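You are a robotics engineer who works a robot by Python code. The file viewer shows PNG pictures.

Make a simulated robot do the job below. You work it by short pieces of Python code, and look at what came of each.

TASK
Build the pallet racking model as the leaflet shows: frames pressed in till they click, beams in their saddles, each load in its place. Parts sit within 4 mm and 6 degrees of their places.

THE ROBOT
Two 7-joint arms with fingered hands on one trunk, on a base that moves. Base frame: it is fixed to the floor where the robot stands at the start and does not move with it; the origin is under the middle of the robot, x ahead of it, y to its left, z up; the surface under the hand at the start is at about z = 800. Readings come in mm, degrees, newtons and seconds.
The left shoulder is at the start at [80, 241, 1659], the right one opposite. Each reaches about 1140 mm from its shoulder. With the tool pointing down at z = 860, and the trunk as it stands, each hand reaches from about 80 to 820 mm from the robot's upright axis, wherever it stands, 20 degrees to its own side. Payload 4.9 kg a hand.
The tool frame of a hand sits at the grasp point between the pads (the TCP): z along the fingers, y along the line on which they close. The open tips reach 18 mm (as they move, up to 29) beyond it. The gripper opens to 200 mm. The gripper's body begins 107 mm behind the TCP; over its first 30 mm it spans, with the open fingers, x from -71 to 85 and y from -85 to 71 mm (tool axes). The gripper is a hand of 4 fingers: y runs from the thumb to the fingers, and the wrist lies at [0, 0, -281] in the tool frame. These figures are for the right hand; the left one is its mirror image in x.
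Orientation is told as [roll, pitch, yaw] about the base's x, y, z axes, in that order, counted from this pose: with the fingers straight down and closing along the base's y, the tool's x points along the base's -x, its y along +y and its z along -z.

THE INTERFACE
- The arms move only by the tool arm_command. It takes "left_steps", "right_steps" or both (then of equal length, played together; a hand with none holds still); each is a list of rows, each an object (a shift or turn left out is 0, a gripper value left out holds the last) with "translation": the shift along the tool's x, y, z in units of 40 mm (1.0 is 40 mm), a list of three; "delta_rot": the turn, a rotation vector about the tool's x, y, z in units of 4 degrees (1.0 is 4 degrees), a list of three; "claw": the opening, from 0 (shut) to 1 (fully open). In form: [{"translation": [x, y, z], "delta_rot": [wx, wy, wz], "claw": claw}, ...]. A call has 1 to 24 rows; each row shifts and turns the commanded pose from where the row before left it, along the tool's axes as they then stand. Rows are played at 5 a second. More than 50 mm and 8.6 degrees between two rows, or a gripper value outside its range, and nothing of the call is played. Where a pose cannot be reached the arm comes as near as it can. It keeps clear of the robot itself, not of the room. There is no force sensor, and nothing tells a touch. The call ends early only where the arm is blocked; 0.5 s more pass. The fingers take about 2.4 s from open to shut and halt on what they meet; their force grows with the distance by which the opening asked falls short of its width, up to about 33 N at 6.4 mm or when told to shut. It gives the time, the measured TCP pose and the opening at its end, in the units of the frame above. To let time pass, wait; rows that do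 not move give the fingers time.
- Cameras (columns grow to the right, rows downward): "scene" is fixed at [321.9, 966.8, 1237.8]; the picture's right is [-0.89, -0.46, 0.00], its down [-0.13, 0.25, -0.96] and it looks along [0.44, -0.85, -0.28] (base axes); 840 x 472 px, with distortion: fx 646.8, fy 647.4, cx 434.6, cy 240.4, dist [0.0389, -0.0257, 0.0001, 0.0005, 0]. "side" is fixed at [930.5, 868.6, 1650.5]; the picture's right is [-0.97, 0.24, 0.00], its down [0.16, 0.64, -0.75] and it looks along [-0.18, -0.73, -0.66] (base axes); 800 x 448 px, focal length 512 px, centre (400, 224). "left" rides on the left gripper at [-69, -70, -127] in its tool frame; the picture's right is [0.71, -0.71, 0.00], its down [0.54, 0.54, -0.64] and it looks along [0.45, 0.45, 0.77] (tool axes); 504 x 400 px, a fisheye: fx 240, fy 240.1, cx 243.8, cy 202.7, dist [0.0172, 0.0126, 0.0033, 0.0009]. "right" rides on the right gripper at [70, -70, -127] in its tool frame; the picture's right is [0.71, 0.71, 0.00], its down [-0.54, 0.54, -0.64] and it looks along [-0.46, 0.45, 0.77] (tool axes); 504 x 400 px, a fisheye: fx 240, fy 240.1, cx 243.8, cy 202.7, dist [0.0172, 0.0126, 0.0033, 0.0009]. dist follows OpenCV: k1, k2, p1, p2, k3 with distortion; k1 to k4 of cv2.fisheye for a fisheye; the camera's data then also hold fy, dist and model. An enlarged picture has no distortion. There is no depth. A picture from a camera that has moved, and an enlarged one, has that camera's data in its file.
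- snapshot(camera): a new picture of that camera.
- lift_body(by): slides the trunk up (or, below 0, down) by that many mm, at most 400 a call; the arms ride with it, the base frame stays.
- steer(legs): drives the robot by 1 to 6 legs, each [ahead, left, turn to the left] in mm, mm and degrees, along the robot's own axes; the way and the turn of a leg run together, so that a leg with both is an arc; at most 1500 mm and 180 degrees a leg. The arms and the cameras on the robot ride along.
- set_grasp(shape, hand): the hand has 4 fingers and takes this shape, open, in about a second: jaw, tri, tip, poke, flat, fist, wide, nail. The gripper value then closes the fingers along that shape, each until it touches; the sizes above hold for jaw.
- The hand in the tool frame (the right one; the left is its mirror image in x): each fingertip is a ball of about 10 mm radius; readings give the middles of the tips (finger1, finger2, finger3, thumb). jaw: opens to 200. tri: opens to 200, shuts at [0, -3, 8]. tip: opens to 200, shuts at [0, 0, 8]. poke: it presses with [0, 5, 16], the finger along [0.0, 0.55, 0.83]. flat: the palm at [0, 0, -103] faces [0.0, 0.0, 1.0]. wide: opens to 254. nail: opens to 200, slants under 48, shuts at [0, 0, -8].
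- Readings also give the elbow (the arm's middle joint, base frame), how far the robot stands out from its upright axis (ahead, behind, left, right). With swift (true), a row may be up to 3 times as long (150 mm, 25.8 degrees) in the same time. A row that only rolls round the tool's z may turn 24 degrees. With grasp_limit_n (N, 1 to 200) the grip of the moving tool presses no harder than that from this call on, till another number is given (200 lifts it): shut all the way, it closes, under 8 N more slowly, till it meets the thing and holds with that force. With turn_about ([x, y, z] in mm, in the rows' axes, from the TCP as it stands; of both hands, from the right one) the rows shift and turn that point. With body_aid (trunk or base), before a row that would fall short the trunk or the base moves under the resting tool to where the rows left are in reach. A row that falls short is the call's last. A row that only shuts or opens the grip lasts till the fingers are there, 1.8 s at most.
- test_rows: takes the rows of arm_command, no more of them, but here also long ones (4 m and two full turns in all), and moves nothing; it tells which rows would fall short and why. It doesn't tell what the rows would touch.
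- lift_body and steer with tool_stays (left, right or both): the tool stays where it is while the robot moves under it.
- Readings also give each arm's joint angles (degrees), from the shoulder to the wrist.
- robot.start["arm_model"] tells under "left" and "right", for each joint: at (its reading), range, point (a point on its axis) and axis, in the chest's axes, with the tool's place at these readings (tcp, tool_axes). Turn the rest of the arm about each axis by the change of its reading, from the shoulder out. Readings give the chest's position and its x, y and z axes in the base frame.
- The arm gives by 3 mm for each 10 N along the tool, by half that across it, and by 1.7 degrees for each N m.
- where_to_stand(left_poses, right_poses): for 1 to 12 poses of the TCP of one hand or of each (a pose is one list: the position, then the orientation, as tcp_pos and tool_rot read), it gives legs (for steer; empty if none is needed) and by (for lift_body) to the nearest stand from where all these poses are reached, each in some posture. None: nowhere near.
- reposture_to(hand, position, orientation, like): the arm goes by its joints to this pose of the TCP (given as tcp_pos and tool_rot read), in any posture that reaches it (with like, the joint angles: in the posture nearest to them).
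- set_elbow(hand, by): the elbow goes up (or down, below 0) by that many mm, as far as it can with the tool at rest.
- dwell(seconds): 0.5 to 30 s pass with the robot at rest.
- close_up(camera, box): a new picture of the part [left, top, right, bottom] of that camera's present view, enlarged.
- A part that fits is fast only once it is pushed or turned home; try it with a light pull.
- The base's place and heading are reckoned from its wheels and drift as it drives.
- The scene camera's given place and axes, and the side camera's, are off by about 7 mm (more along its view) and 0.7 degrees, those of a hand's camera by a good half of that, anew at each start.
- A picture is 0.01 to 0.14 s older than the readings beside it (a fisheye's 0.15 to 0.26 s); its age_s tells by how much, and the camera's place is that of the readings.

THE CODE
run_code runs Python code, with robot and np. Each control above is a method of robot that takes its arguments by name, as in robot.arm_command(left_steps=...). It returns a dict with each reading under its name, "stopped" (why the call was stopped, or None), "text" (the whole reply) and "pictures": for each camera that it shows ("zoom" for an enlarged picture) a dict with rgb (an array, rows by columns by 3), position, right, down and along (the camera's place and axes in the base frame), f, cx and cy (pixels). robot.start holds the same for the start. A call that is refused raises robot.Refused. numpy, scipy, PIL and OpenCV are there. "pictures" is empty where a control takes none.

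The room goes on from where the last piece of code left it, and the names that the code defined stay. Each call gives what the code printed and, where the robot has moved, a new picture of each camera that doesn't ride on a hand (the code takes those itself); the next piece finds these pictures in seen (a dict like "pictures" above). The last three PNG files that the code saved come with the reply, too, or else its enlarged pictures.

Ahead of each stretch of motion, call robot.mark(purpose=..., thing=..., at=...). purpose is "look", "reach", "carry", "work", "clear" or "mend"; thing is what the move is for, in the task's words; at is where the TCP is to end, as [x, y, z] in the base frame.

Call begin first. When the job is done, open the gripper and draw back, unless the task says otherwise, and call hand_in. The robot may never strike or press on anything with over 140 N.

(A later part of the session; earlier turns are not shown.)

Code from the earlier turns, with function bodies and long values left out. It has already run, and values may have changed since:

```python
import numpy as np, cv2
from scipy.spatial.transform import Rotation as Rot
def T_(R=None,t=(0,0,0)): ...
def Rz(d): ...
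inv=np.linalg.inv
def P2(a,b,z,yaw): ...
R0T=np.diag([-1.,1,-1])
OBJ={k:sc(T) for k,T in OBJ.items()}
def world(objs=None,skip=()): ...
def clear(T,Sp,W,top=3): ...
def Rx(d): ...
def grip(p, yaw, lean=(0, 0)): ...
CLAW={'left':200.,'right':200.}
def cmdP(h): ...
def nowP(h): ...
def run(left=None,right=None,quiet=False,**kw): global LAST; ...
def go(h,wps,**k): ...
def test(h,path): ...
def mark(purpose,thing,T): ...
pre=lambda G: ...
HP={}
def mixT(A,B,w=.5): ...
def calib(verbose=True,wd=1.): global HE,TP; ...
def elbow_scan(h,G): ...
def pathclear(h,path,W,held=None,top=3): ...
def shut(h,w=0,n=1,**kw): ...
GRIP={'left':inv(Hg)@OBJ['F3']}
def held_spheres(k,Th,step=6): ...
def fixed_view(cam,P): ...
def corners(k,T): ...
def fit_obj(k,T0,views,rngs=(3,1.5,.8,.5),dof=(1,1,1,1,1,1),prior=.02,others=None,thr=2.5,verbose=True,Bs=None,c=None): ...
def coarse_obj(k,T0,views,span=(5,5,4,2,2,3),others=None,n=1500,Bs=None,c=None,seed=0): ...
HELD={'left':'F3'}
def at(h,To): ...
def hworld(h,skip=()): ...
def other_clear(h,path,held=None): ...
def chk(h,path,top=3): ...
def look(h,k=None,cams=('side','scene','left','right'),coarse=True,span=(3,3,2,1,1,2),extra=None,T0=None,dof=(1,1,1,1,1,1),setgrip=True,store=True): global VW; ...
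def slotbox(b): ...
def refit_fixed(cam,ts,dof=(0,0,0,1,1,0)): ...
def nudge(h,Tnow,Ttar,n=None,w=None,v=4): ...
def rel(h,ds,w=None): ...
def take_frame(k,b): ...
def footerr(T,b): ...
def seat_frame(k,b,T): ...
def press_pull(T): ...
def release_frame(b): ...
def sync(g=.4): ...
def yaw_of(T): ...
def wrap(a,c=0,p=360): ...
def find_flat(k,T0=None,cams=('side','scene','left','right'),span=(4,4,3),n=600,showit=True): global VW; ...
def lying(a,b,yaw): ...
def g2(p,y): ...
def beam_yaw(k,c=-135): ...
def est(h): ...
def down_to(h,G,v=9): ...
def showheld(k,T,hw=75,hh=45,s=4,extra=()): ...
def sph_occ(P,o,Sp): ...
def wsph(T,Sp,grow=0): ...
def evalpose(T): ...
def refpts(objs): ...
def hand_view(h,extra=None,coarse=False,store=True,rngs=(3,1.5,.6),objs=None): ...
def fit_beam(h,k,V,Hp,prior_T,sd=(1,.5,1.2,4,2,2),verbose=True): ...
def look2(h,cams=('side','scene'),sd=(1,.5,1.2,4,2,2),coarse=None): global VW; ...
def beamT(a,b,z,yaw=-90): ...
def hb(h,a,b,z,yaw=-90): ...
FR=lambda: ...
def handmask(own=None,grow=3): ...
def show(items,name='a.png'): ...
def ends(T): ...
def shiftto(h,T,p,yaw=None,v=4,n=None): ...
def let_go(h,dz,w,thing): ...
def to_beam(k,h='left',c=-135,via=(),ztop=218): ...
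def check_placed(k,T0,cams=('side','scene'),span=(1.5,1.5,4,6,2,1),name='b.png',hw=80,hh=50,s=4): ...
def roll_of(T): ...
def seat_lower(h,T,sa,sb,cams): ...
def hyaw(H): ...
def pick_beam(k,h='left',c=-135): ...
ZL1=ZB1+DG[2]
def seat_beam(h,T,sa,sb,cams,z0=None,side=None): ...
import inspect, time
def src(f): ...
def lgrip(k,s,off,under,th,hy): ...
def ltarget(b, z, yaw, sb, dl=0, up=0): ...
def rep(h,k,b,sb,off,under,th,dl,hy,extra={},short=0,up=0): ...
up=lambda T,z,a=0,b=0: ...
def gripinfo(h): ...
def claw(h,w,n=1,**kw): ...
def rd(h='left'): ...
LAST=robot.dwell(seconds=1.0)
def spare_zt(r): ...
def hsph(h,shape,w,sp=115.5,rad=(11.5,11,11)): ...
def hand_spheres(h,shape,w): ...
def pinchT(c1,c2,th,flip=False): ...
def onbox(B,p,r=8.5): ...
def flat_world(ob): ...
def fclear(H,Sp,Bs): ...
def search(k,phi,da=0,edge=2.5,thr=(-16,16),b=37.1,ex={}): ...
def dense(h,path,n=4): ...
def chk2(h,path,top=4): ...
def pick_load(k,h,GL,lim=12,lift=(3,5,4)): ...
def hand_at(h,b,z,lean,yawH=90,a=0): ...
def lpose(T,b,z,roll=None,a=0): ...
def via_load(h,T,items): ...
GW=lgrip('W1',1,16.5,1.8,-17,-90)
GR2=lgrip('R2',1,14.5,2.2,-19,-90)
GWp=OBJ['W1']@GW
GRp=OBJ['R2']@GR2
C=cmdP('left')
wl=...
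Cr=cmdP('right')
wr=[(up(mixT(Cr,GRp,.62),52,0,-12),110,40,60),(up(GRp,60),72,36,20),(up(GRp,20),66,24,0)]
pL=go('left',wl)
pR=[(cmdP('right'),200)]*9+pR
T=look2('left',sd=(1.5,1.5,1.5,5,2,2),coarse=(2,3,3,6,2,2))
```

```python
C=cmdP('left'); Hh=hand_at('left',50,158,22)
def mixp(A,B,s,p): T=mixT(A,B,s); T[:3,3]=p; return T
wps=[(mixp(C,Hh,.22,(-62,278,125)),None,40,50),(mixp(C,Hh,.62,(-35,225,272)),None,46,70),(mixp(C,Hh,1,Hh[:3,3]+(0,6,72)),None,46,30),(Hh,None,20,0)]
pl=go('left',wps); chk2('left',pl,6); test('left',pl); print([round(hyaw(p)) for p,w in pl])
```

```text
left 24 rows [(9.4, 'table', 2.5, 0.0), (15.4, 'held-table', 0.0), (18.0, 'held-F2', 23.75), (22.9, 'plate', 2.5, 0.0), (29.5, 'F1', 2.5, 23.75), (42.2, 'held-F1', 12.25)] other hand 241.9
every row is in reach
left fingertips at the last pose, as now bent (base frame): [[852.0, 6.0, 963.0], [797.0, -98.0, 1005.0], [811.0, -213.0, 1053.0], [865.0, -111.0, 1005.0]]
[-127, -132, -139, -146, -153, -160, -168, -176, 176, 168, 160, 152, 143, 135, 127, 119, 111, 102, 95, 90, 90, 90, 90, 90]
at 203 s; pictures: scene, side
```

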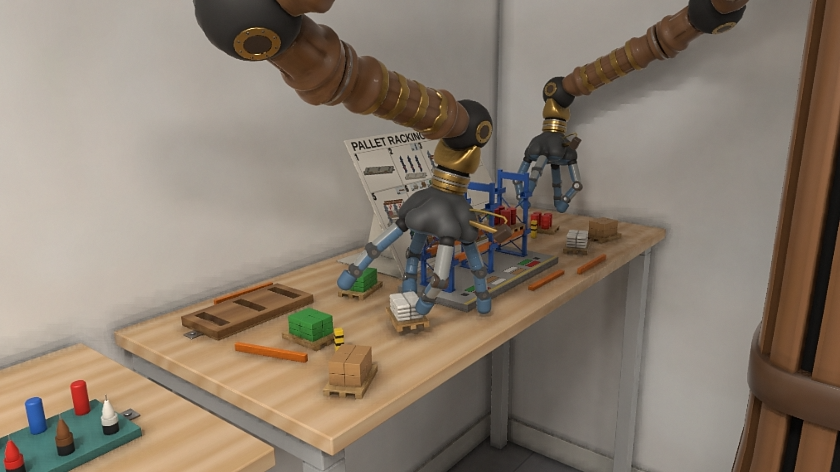

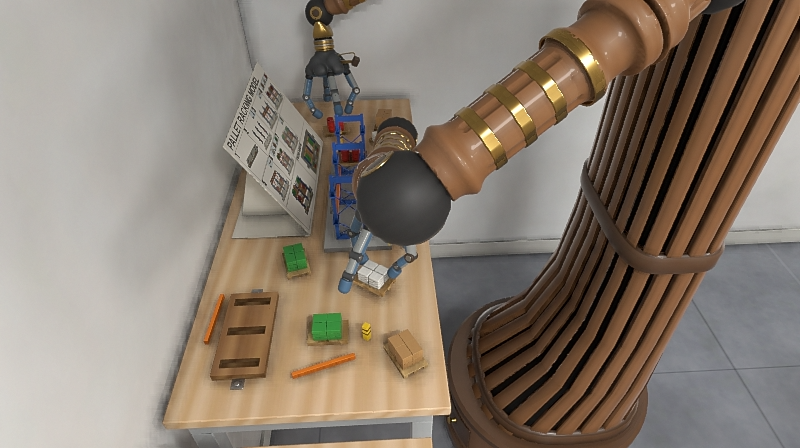

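```python
wps=wps[:3]+[(hand_at('left',51,112,23),None,30,14),(hand_at('left',42,78,23),None,16,0)]
pl=go('left',wps); chk2('left',pl,6); run(left=pl); time.sleep(1); sync(); rd()
T=look2('left',sd=(1.5,1.5,1.5,8,2,2),coarse=(2,4,4,10,2,2)); gripinfo('left'); showheld('W1',T,hw=70,hh=55,s=4)
def clr(h,H,k,sp=115.5,w=50): return clear(H,hsph(h,'tip',w,sp),world(skip=(k,)),3)
for lean in(21,23,25):
    for b in(37.1,38.5):
        G0=GRIP['left']; rl=Rot.from_matrix(inv(G0)[:3,:3]@R0T).as_euler('xyz',degrees=True)[1]; dl=lean-abs(rl)
        for u in(0,2):
            Tt=T_(Rx(-dl)@Rz(180),(0,b,ZL1+u+abs(np.sin(np.radians(dl)))*26.5)); print(lean,b,u,round(dl,1),clr('left',at('left',Tt),'W1'))
```

```text
left 27 rows [(8.9, 'held-F2', 24.0), (9.3, 'table', 2.5, 0.0), (9.4, 'F2', 0.0, 26.75), (11.6, 'F1', 2.0, 26.75), (13.8, 'held-B4', 26.75), (14.2, 'held-B1', 26.75)] other hand 207.4
t 209.3 rows 27
left tcp [ -0.97  61.14 118.86] rpy [-0.11 23.12 89.98] err [-0.28 -0.68  0.23] [0.11 0.12 0.02] w 52.8 q [14.0, 89.0, -130.0, 102.0, 76.0, -28.0, -85.0] elbow [-31. 495. 643.]
t 209.3 w 52.8 gap 49.5 z 7.8 spare -115.6 119.3
left view 816 / 864 med 0.074 tcp [ -2.99  60.53 118.77] - reading [-1.74 -0.61 -0.18] 
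W1 at [-1.56 37.41 77.73] rpy [  4.    -0.62 179.58] vs prior [-0.52  0.2  -0.26  0.79  0.12  0.17] [('left', 263, 0.17), (None, 122, 0.28), (None, 406, 0.1)]
tips in load frame [[37.0, -17.4, 34.9], [-32.5, -17.9, 35.4]] hand rpy [ -0.3   18.96 -89.8 ]
21 37.1 0 2.0 [(2.7, 'F2', 0.0), (4.1, 'F1', 2.0), (26.1, 'B1', 1.5)]
21 37.1 2 2.0 [(4.1, 'F2', 0.0), (4.6, 'F1', 2.0), (28.1, 'B1', 1.5)]
21 38.5 0 2.0 [(1.7, 'F2', 0.0), (5.4, 'F1', 2.0), (26.1, 'B1', 1.5)]
21 38.5 2 2.0 [(3.1, 'F2', 0.0), (6.0, 'F1', 2.0), (28.1, 'B1', 1.5)]
23 37.1 0 4.0 [(1.6, 'F2', 0.0), (5.7, 'F1', 4.0), (26.3, 'B1', 1.5)]
23 37.1 2 4.0 [(3.1, 'F2', 0.0), (7.6, 'F1', 4.0), (28.3, 'B1', 1.5)]
23 38.5 0 4.0 [(0.8, 'F2', 0.0), (6.3, 'F1', 4.0), (26.3, 'B1', 1.5)]
23 38.5 2 4.0 [(2.1, 'F2', 0.0), (8.1, 'F1', 4.0), (28.3, 'B1', 1.5)]
25 37.1 0 6.0 [(0.8, 'F2', 0.0), (5.1, 'F1', 4.0), (26.5, 'B1', 1.5)]
25 37.1 2 6.0 [(2.2, 'F2', 0.0), (7.0, 'F1', 4.0), (28.5, 'B1', 1.5)]
25 38.5 0 6.0 [(-0.2, 'F2', 0.0), (5.7, 'F1', 4.0), (26.5, 'B1', 1.5)]
25 38.5 2 6.0 [(1.3, 'F2', 0.0), (7.5, 'F1', 4.0), (28.5, 'B1', 1.5)]
at 209 s; pictures: scene, side, a.png
```

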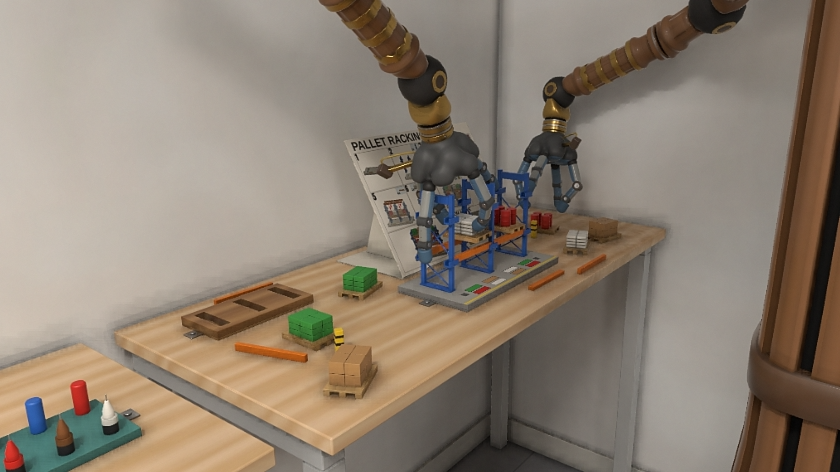

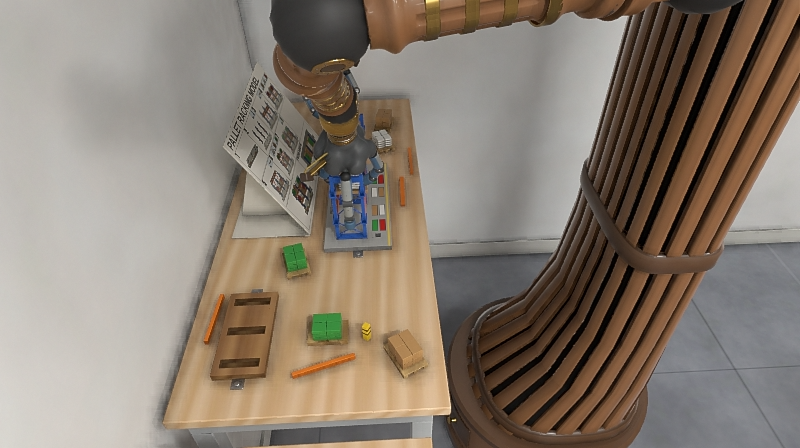

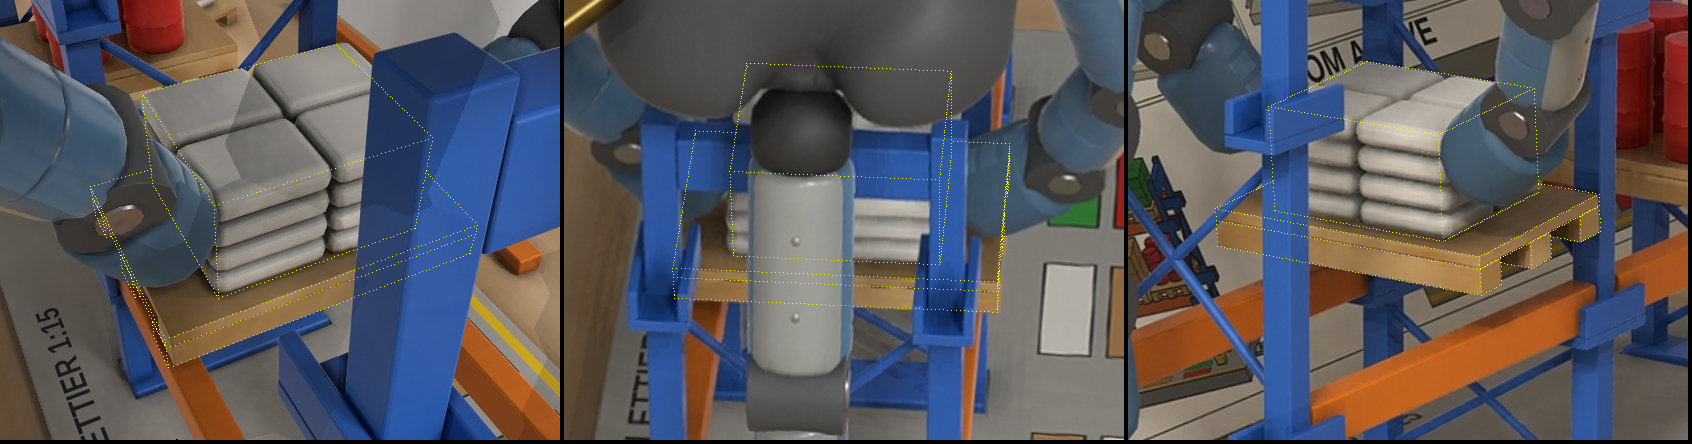

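```python
Tt=T_(Rx(-2)@Rz(180),(0,36.9,ZL1+1.6))
pl=via_load('left',T,[(Tt,5,0)]); run(left=pl,quiet=True)
mark('clear','white load',up(cmdP('left'),140))
claw('left',64); HELD['left']=None; time.sleep(1)
T=check_placed('W1',P2(0,37.1,ZL1,180),cams=('side','scene','left'),span=(3,3,1,1,1,3),hw=70,hh=55)
```

```text
t 211.9 cmd 64 w 62.9 gap 62.9 z 8.0 spare 143.2 -10.3
left view 877 / 941 med 0.083 tcp [ -0.71  58.32 105.87] - reading [-2.07 -0.16 -0.91] 
W1 at [ 0.83 38.51 64.04] rpy [  -0.07   -0.05 -179.66] moved [-0.12  0.   -0.04 -0.75  0.07 -0.55] [(112, 0.19), (307, 0.1), (231, 0.12)]
at 212 s; pictures: scene, side, b.png
```

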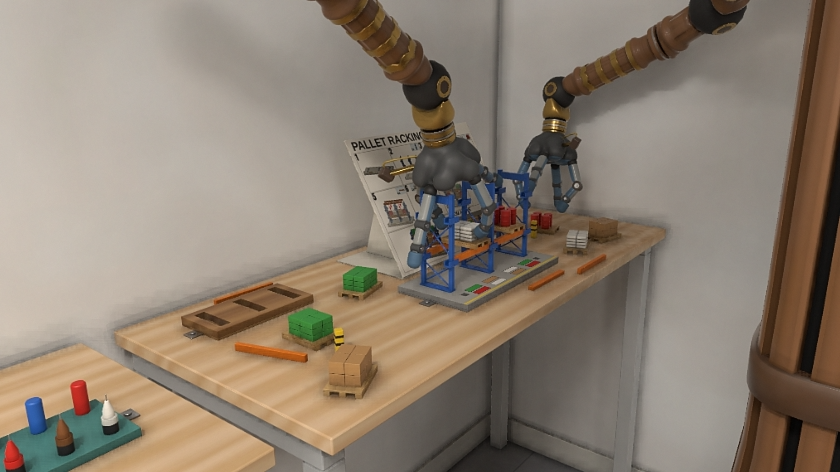

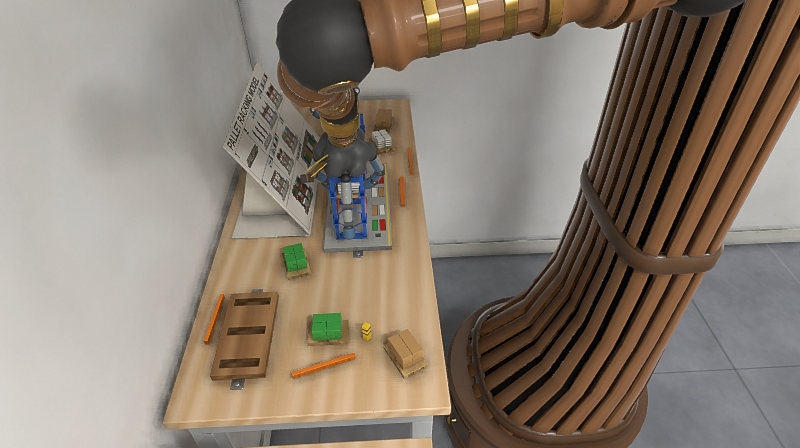

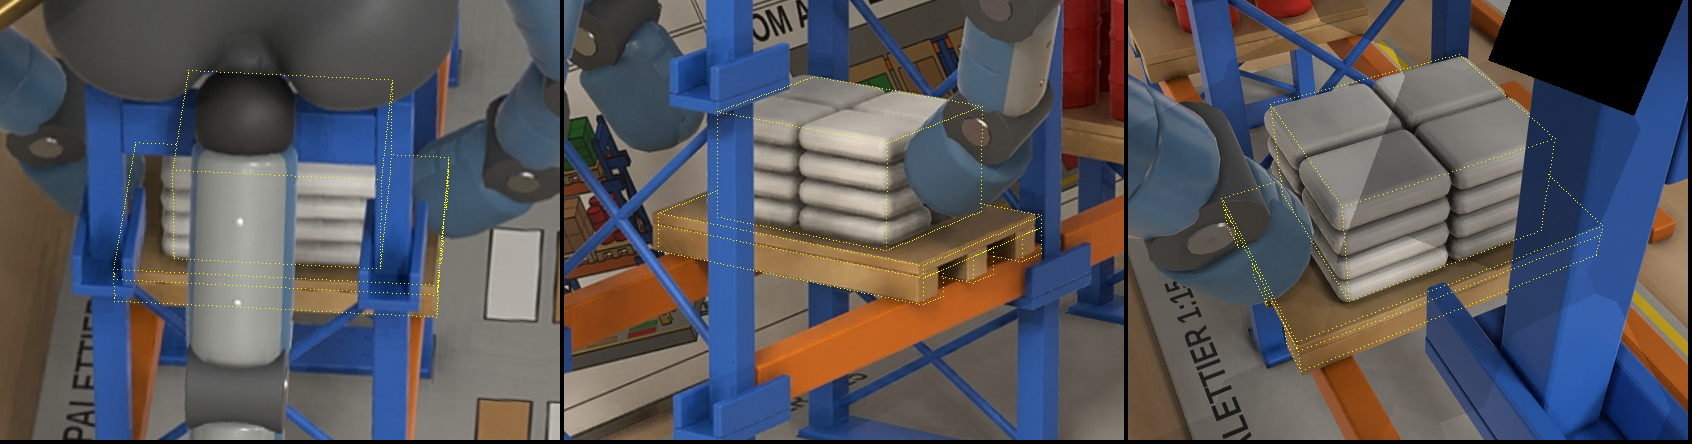

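```python
OBJ['W1']=P2(T[0,3],T[1,3],ZL1,yaw_of(T)); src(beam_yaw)
C=cmdP('left'); pB=OBJ['B2'][:3,3]; yB=beam_yaw('B2',150); print(yB)
Hb=grip((pB[0]+6,pB[1]+2,75),yB)
wl=[(up(C,12,0,2),70,12,5),(up(C,150,0,16),None,40,40),(mixp(C,Hb,.55,(15,300,250)),None,46,100),(Hb,None,40,0)]
pL=go('left',wl); chk2('left',pL,5)
mark('clear','white load',Hb); run(left=pL); sync()
T=find_flat('R2',cams=('side','scene','right'),showit=False)
mark('reach','red load',OBJ['R2']@GR2)
pick_load('R2','right',GR2,lim=8)
mark('carry','red load',at('right',P2(0,95.05,ZL1,0)))
run(right=rel('right',[(0,0,3),(0,0,6),(0,0,5)])); rd('right'); time.sleep(1)
T=look2('right',sd=(1.5,1.5,1.5,5,2,2),coarse=(2,3,3,6,2,2)); gripinfo('right'); showheld('R2',T,hw=70,hh=55,s=4)
```

```text
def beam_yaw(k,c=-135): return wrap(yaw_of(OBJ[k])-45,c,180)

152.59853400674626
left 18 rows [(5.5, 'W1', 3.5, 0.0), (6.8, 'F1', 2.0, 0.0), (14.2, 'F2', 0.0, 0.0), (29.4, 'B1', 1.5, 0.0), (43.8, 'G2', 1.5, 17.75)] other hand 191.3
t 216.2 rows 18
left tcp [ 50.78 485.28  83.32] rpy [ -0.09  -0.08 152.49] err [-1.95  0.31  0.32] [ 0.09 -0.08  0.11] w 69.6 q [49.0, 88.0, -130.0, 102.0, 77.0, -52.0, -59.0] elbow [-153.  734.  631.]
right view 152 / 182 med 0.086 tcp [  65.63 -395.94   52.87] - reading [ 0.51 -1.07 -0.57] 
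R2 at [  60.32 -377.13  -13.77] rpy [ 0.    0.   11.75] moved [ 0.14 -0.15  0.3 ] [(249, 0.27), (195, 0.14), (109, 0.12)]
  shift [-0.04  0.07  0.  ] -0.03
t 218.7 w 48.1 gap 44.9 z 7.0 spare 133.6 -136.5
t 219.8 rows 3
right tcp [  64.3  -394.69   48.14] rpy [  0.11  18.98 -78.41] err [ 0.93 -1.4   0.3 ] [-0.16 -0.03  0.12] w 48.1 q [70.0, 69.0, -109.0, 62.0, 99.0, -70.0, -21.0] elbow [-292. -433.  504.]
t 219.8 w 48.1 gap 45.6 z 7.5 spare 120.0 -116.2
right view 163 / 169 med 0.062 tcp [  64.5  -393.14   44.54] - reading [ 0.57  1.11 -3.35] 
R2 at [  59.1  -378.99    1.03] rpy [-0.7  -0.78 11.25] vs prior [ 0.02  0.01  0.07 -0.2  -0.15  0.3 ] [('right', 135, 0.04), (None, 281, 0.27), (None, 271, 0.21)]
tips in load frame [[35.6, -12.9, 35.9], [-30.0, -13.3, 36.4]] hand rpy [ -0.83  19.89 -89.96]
at 220 s; pictures: scene, side, a.png
```

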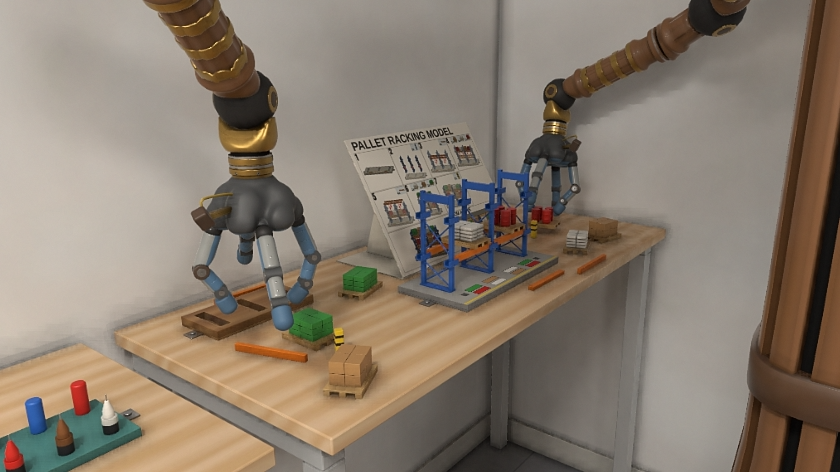

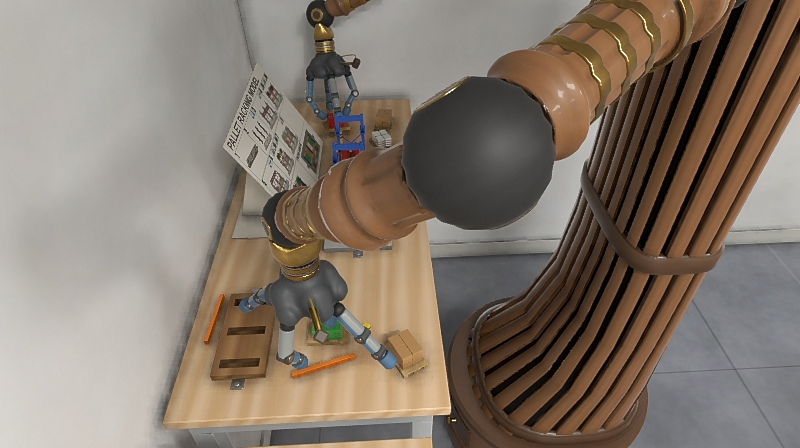

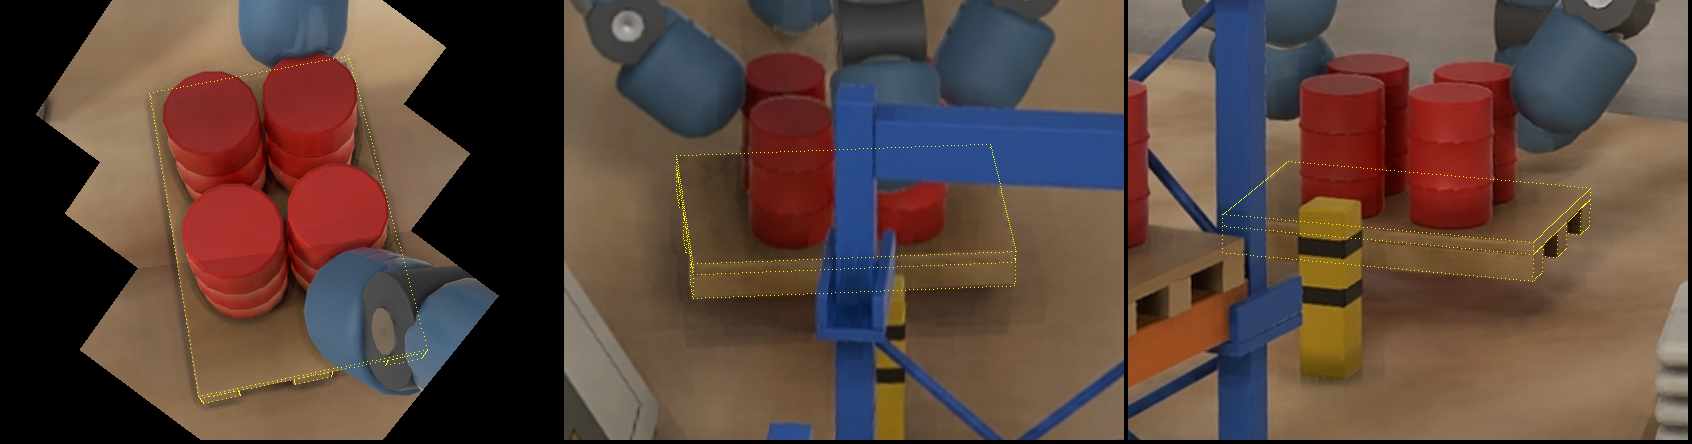

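```python
GRIP['right']=inv(mixT(HP['right'],nowP('right'),.7))@OBJ['R2']; gripinfo('right')
def hand_at(h,b,z,lean,yawH=90,a=0,tilt=0):
    """hand with the given lean (+ = body toward +b), placed so that the pallet's bottom middle is at (a,b,z)"""
    H=grip((0,0,0),yawH,(-lean,tilt)); p=(H@GRIP[h])[:3,3]; return T_(t=np.array([a,b,z])-p)@H
C=cmdP('right')
wps=[(up(C,60,-6,0),None,36,30),(up(hand_at('right',-270,240,-21,-90),0,15),None,46,90),(hand_at('right',80,228,-22,-90),None,46,40),(hand_at('right',84.5,150,-22,-90),None,32,10),(hand_at('right',85,112,-22,-90),None,20,0)]
pl=go('right',wps); chk2('right',pl,7); test('right',pl)
```

```text
tips in load frame [[35.3, -14.0, 38.5], [-30.3, -14.4, 38.9]] hand rpy [ -0.75  19.74 -89.94]
right 20 rows [(6.6, 'held-F1', 18.0), (9.9, 'held-W1', 19.75), (11.7, 'table', 2.5, 0.0), (17.6, 'held-table', 0.0), (23.1, 'F2', 2.0, 19.75), (26.1, 'R1', 2.5, 19.75), (29.1, 'held-leaflet', 0.0)] other hand 228.1
every row is in reach
right fingertips at the last pose, as now bent (base frame): [[856.0, 6.0, 1012.0], [867.0, -108.0, 964.0], [815.0, -209.0, 921.0], [803.0, -96.0, 963.0]]
at 220 s; pictures: scene, side
```

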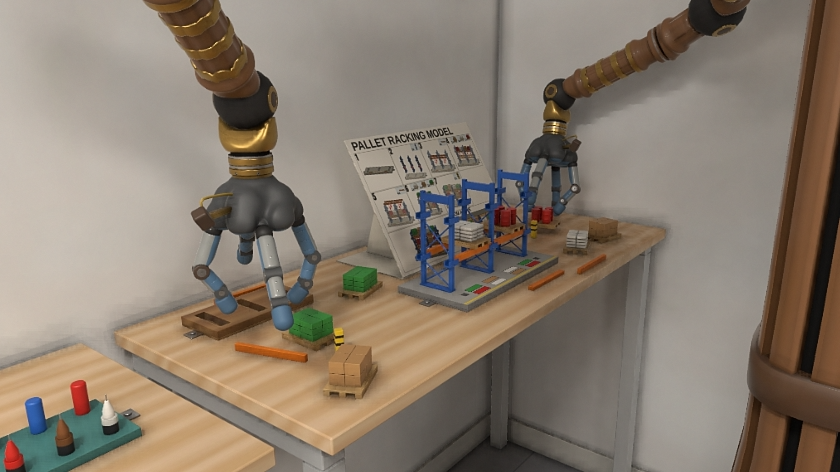

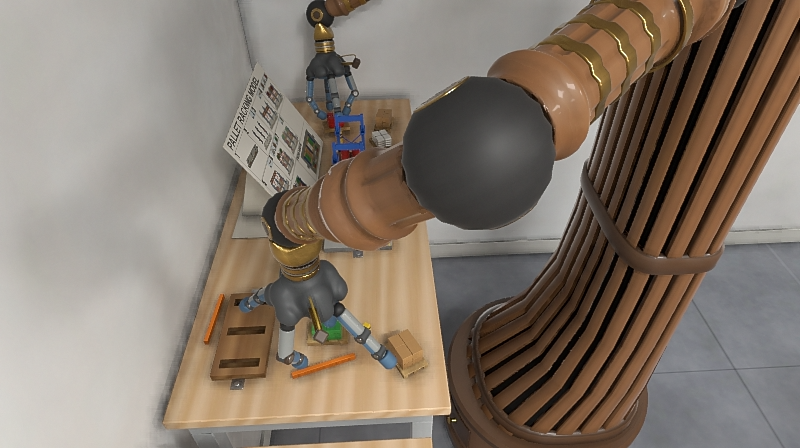

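```python
run(right=pl); time.sleep(1); sync(); rd('right')
T=look2('right',cams=('scene',),sd=(2,2,3,5,2,2),coarse=(2,3,4,6,2,2)); gripinfo('right'); showheld('R2',T,hw=70,hh=55,s=4.5)
def scan(h,k,b,sg,leans=(19,21,23,25),yaw=0,w=46):
    rl=abs(Rot.from_matrix(inv(GRIP[h])[:3,:3]@R0T).as_euler('xyz',degrees=True)[1])
    for lean in leans:
        dl=lean-rl; Tt=T_(Rx(-sg*dl)@Rz(yaw),(0,b,ZL1+.5+abs(np.sin(np.radians(dl)))*26.5)); print(lean,round(dl,1),clr(h,at(h,Tt),k,w=w))
scan('right','R2',95.5,-1)
```

```text
t 224.8 rows 20
right tcp [  5.    67.78 157.66] rpy [  0.01  21.88 -90.31] err [2.84 1.11 0.52] [-0.13 -0.12  0.29] w 48.0 q [54.0, 75.0, -115.0, 114.0, 75.0, -55.0, 63.0] elbow [-193. -389.  547.]
t 224.8 w 48.0 gap 44.9 z 7.2 spare 115.9 -115.7
right view 880 / 951 med 0.103 tcp [  4.7   66.99 157.03] - reading [ 0.02 -0.38 -0.59] 
R2 at [  2.9   83.83 111.68] rpy [ 1.01 -0.14 -0.67] vs prior [ 0.04 -0.04 -0.26  0.33  0.19  0.29] [('right', 134, 0.09), (None, 316, 0.09)]
tips in load frame [[34.7, -13.2, 38.6], [-30.2, -13.5, 39.4]] hand rpy [ -0.3   20.92 -89.63]
19 -1.9 [(-4.2, 'F2', 2.0), (11.9, 'F1', 0.0), (14.2, 'W1', 3.5)]
21 0.1 [(-1.5, 'F2', 2.0), (10.1, 'F1', 0.0), (12.5, 'W1', 3.5)]
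23 2.1 [(1.6, 'F2', 2.0), (9.0, 'F1', 0.0), (11.4, 'W1', 3.5)]
25 4.1 [(4.8, 'F2', 2.0), (8.0, 'F1', 0.0), (10.2, 'W1', 3.5)]
at 225 s; pictures: scene, side, a.png
```

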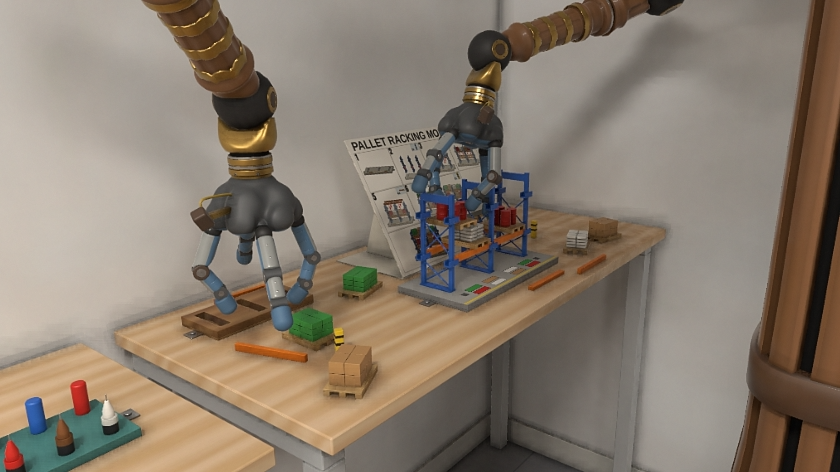

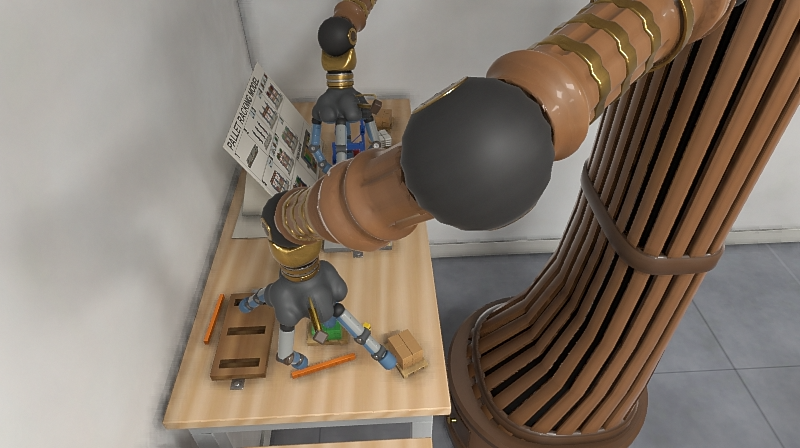

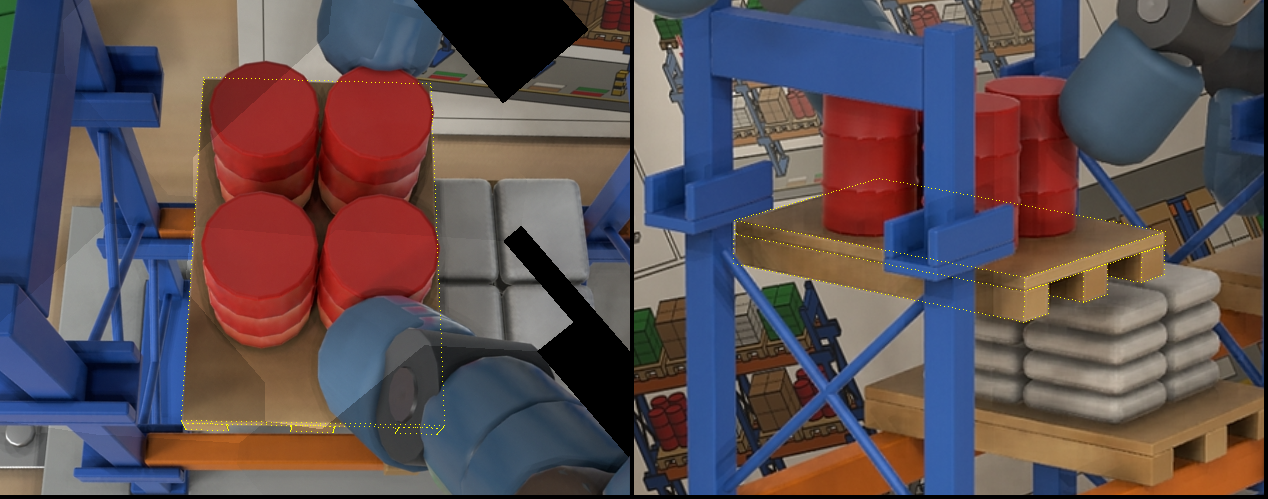

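```python
pl=via_load('right',T,[(T_(Rx(3),(0.3,93.5,107)),10,5),(T_(Rx(3.6),(0,95.6,77)),14,0)])
E=HP['right']@inv(cmdP('right')); chk2('right',[(E@p,w) for p,w in pl],5)
run(right=pl); time.sleep(1)
T=look2('right',cams=('scene',),sd=(1,1,1.5,3,1.5,1.5)); gripinfo('right'); showheld('R2',T,hw=70,hh=55,s=4.5); print(clr('right',HP['right'],'R2',w=46))
```

```text
right 4 rows [(4.3, 'held-W1', 3.75), (4.4, 'held-F1', 1.75), (6.2, 'F2', 2.0, 3.75), (11.9, 'held-B1', 3.75), (12.3, 'held-B4', 3.75)] other hand 215.5
t 226.1 rows 4
right tcp [  0.78  76.13 123.05] rpy [ -0.09  24.68 -89.71] err [ 0.2  -0.55  1.21] [-0.14  0.16  0.19] w 48.0 q [55.0, 71.0, -117.0, 111.0, 75.0, -52.0, 59.0] elbow [-201. -381.  515.]
right view 832 / 870 med 0.097 tcp [  1.54  75.04 121.75] - reading [ 0.63 -1.41 -1.29] 
R2 at [-0.46 94.11 76.9 ] rpy [ 3.87  0.02 -0.11] vs prior [ 0.11 -0.01 -0.4   0.01 -0.06 -0.01] [('right', 133, 0.08), (None, 301, 0.09)]
tips in load frame [[34.6, -13.2, 39.0], [-30.3, -13.5, 39.8]] hand rpy [ -0.36  20.91 -89.64]
[(8.0, 'F2', 2.0), (14.0, 'W1', 3.5), (15.7, 'F1', 0.0)]
at 226 s; pictures: scene, side, a.png
```

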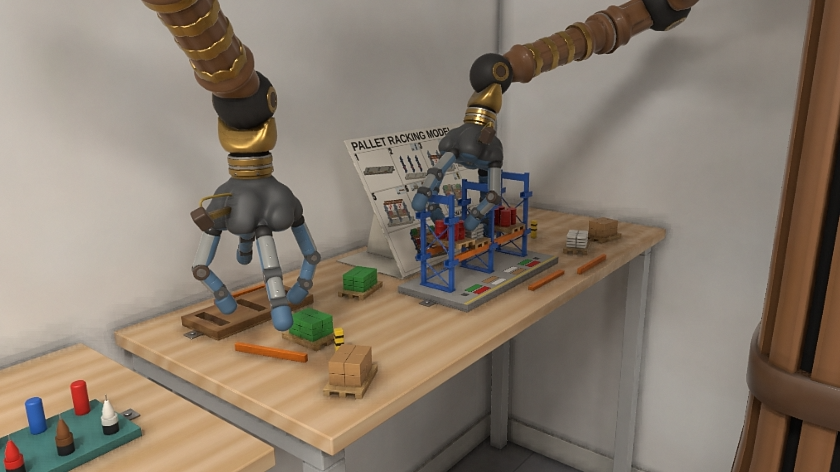

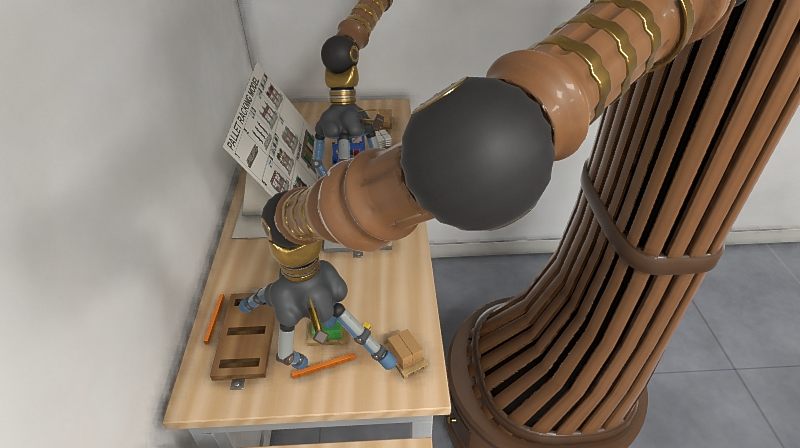

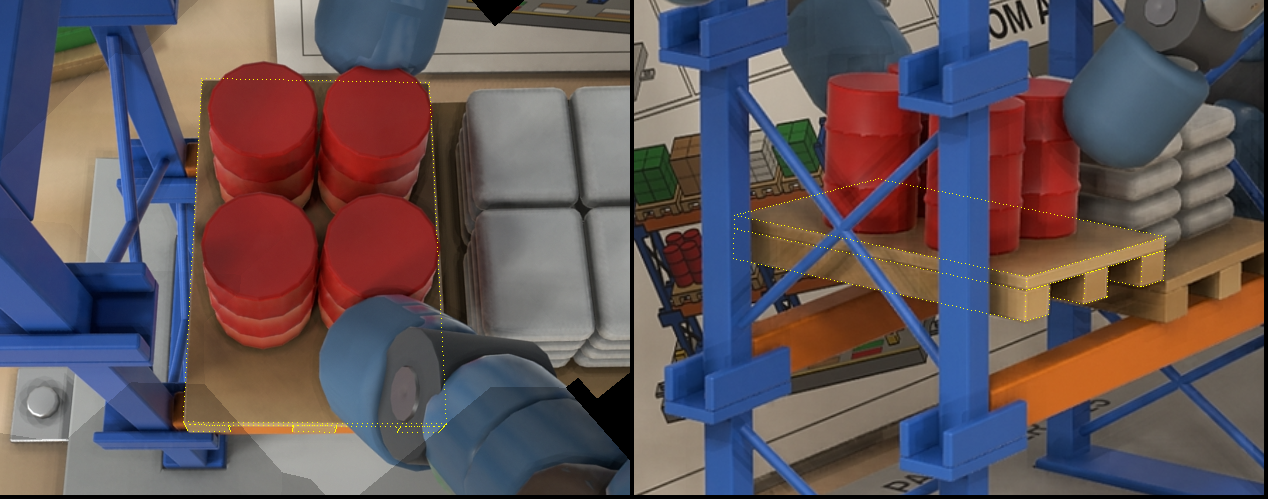

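```python
pl=via_load('right',T,[(T_(Rx(3.7),(0,95.9,65.6)),5,0)]); run(right=pl,quiet=True); w0=LAST['right_grip_width']
mark('clear','red load',up(cmdP('right'),140))
claw('right',round(w0+3.8,1)); HELD['right']=None; rd('right'); time.sleep(1)
T=check_placed('R2',P2(0,95.05,64,0),cams=('scene','right'),span=(3,3,1,1,1,3),hw=70,hh=55,s=4.5)
```

```text
t 227.8 cmd 51.8 w 50.9 gap 46.8 z 7.5 spare 116.8 5.8
t 227.8 w 50.9 gap 46.8 z 7.5 spare 115.9 -117.7
right view 821 / 852 med 0.092 tcp [  2.8   76.7  110.07] - reading [ 1.34 -1.44 -1.49] 
R2 at [ 0.68 93.49 63.93] rpy [0.32 0.14 0.88] moved [ 0.09  0.25  0.02 -0.09 -0.35  0.62] [(234, 0.1), (121, 0.07)]
at 228 s; pictures: scene, side, b.png
```

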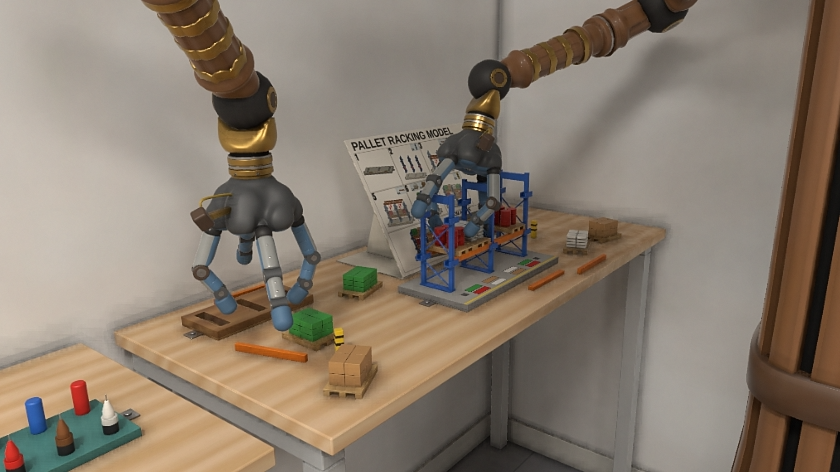

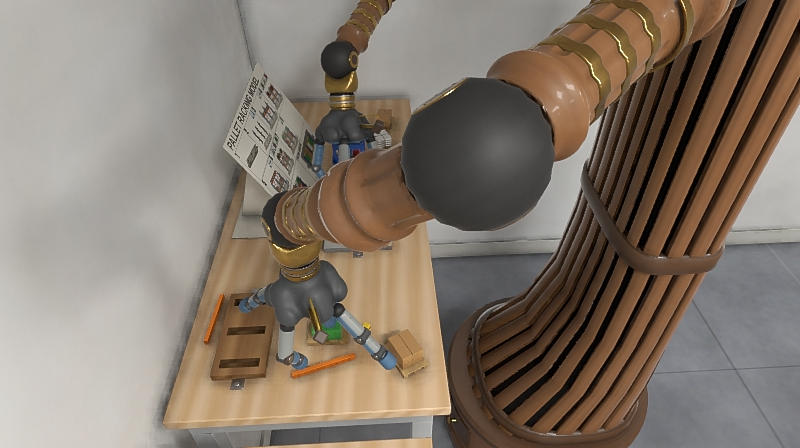

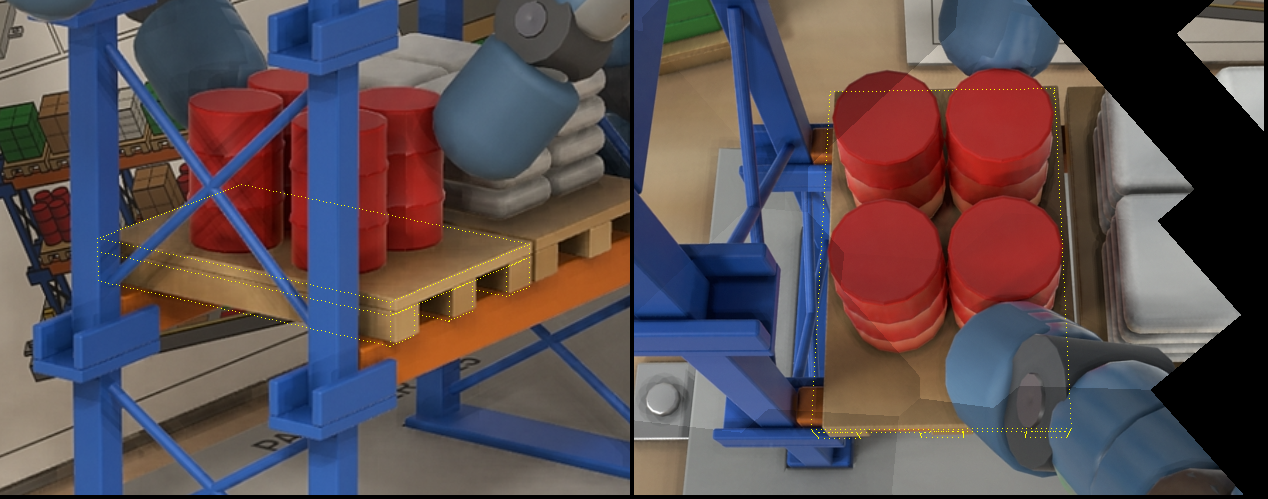

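```python
OBJ['R2']=P2(T[0,3],T[1,3],64,yaw_of(T))
run(right=rel('right',[(0,0,2),(0,-.3,2.5)])); rd('right'); time.sleep(1)
T=check_placed('R2',OBJ['R2'],cams=('scene','right'),span=(2,2,3,3,3,2),hw=70,hh=55,s=4.5)
```

```text
t 228.4 rows 2
right tcp [  1.14  78.54 115.65] rpy [ -0.29  24.58 -89.31] err [0.08 0.22 0.55] [ 0.2   0.22 -0.06] w 51.2 q [54.0, 71.0, -117.0, 110.0, 75.0, -51.0, 58.0] elbow [-195. -377.  512.]
t 228.4 w 51.2 gap 46.8 z 7.5 spare 115.9 -117.7
right view 817 / 866 med 0.092 tcp [  2.82  76.86 112.95] - reading [ 1.25 -1.76 -2.84] 
R2 at [ 0.8  93.83 63.79] rpy [0.17 0.12 0.35] moved [ 0.36 -0.11 -0.22  0.12 -0.11  0.17] [(230, 0.08), (114, 0.08)]
at 228 s; pictures: scene, side, b.png
```

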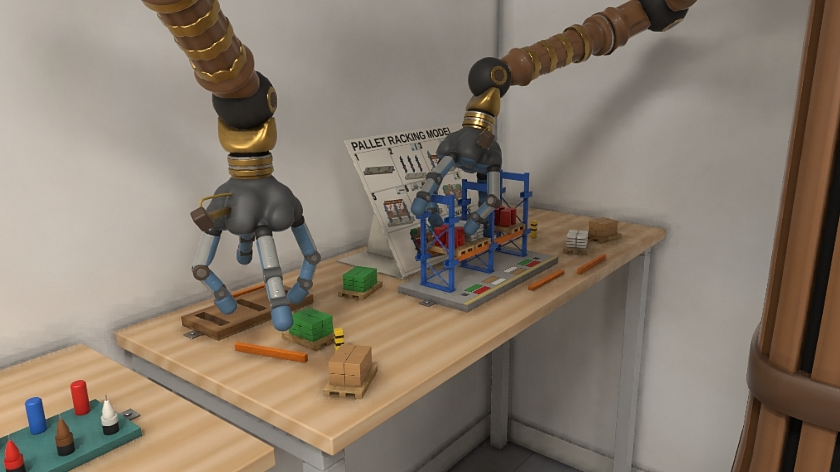

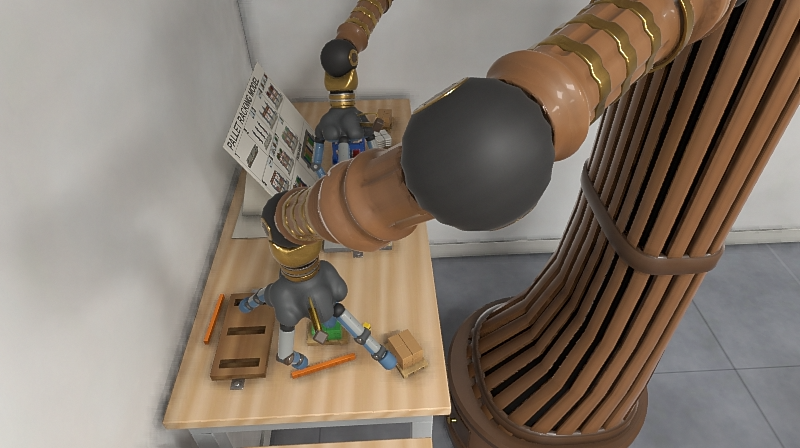

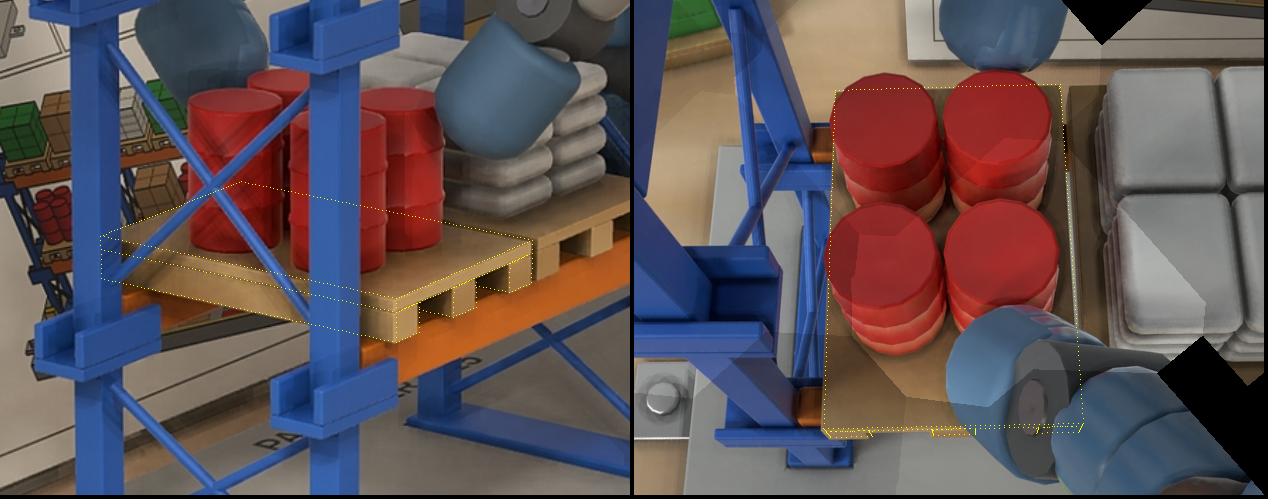

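```python
OBJ['R2']=P2(T[0,3],T[1,3],64,yaw_of(T))
find_flat('N2',cams=('side','scene'),span=(6,6,4),showit=False)
GN=lgrip('N2',1,17,2.2,-23,-90); GNp=OBJ['N2']@GN; print(hyaw(GNp),clear(GNp,hsph('right','tip',72,145),world(),3),clear(GNp,hsph('right','tip',72,115.5),world(),3))
C=cmdP('right'); w=CLAW['right']
wr=[(up(C,55,0,-3),w,24,10),(up(C,150,0,-8),74,40,35),(mixp(C,GNp,.5,(-60,-230,268)),None,46,100),(up(GNp,110,0,0),None,46,50),(up(GNp,22),None,30,0)]
pR=go('right',wr)
HELD['right']=None; print(pathclear('right',dense('right',pR)[8:],world(),None,5)); print([clear(p,hsph('right','tip',50,116),world(),2) for p,w in pR[:4]]); test('right',pR)
```

```text
N2 at [ -92.18 -403.66  -13.77] rpy [   0.      0.   -101.34] moved [-0.09 -0.13 -0.  ] [(46, 0.06), (436, 0.21)]
  shift [-0.11  0.17  0.  ] -0.1
168.66035242600947 [(9.0, 'N2', 3.5), (17.5, 'W2', 3.0), (32.1, 'table', 1.5)] [(9.0, 'N2', 3.5), (17.5, 'W2', 3.0), (20.4, 'table', 2.5)]
[(5.0, 'R1', 2.5, 0), (18.6, 'N2', 3.5, 83), (19.0, 'F2', 2.0, 0), (27.7, 'F3', 2.5, 19), (29.5, 'F1', 1.5, 0)]
[[(6.1, 'F2', 2.0), (7.3, 'R2', 3.5)], [(11.9, 'F2', 2.0), (27.6, 'R2', 1.5)], [(16.5, 'F2', 2.5), (37.2, 'F1', 1.5)], [(16.3, 'F2', 2.5), (43.8, 'F1', 1.5)]]
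every row is in reach
right fingertips at the last pose, as now bent (base frame): [[736.0, -583.0, 909.0], [626.0, -574.0, 862.0], [538.0, -502.0, 818.0], [651.0, -510.0, 863.0]]
at 228 s; pictures: scene, side, 1745_zoom.png, 1746_zoom.png
```

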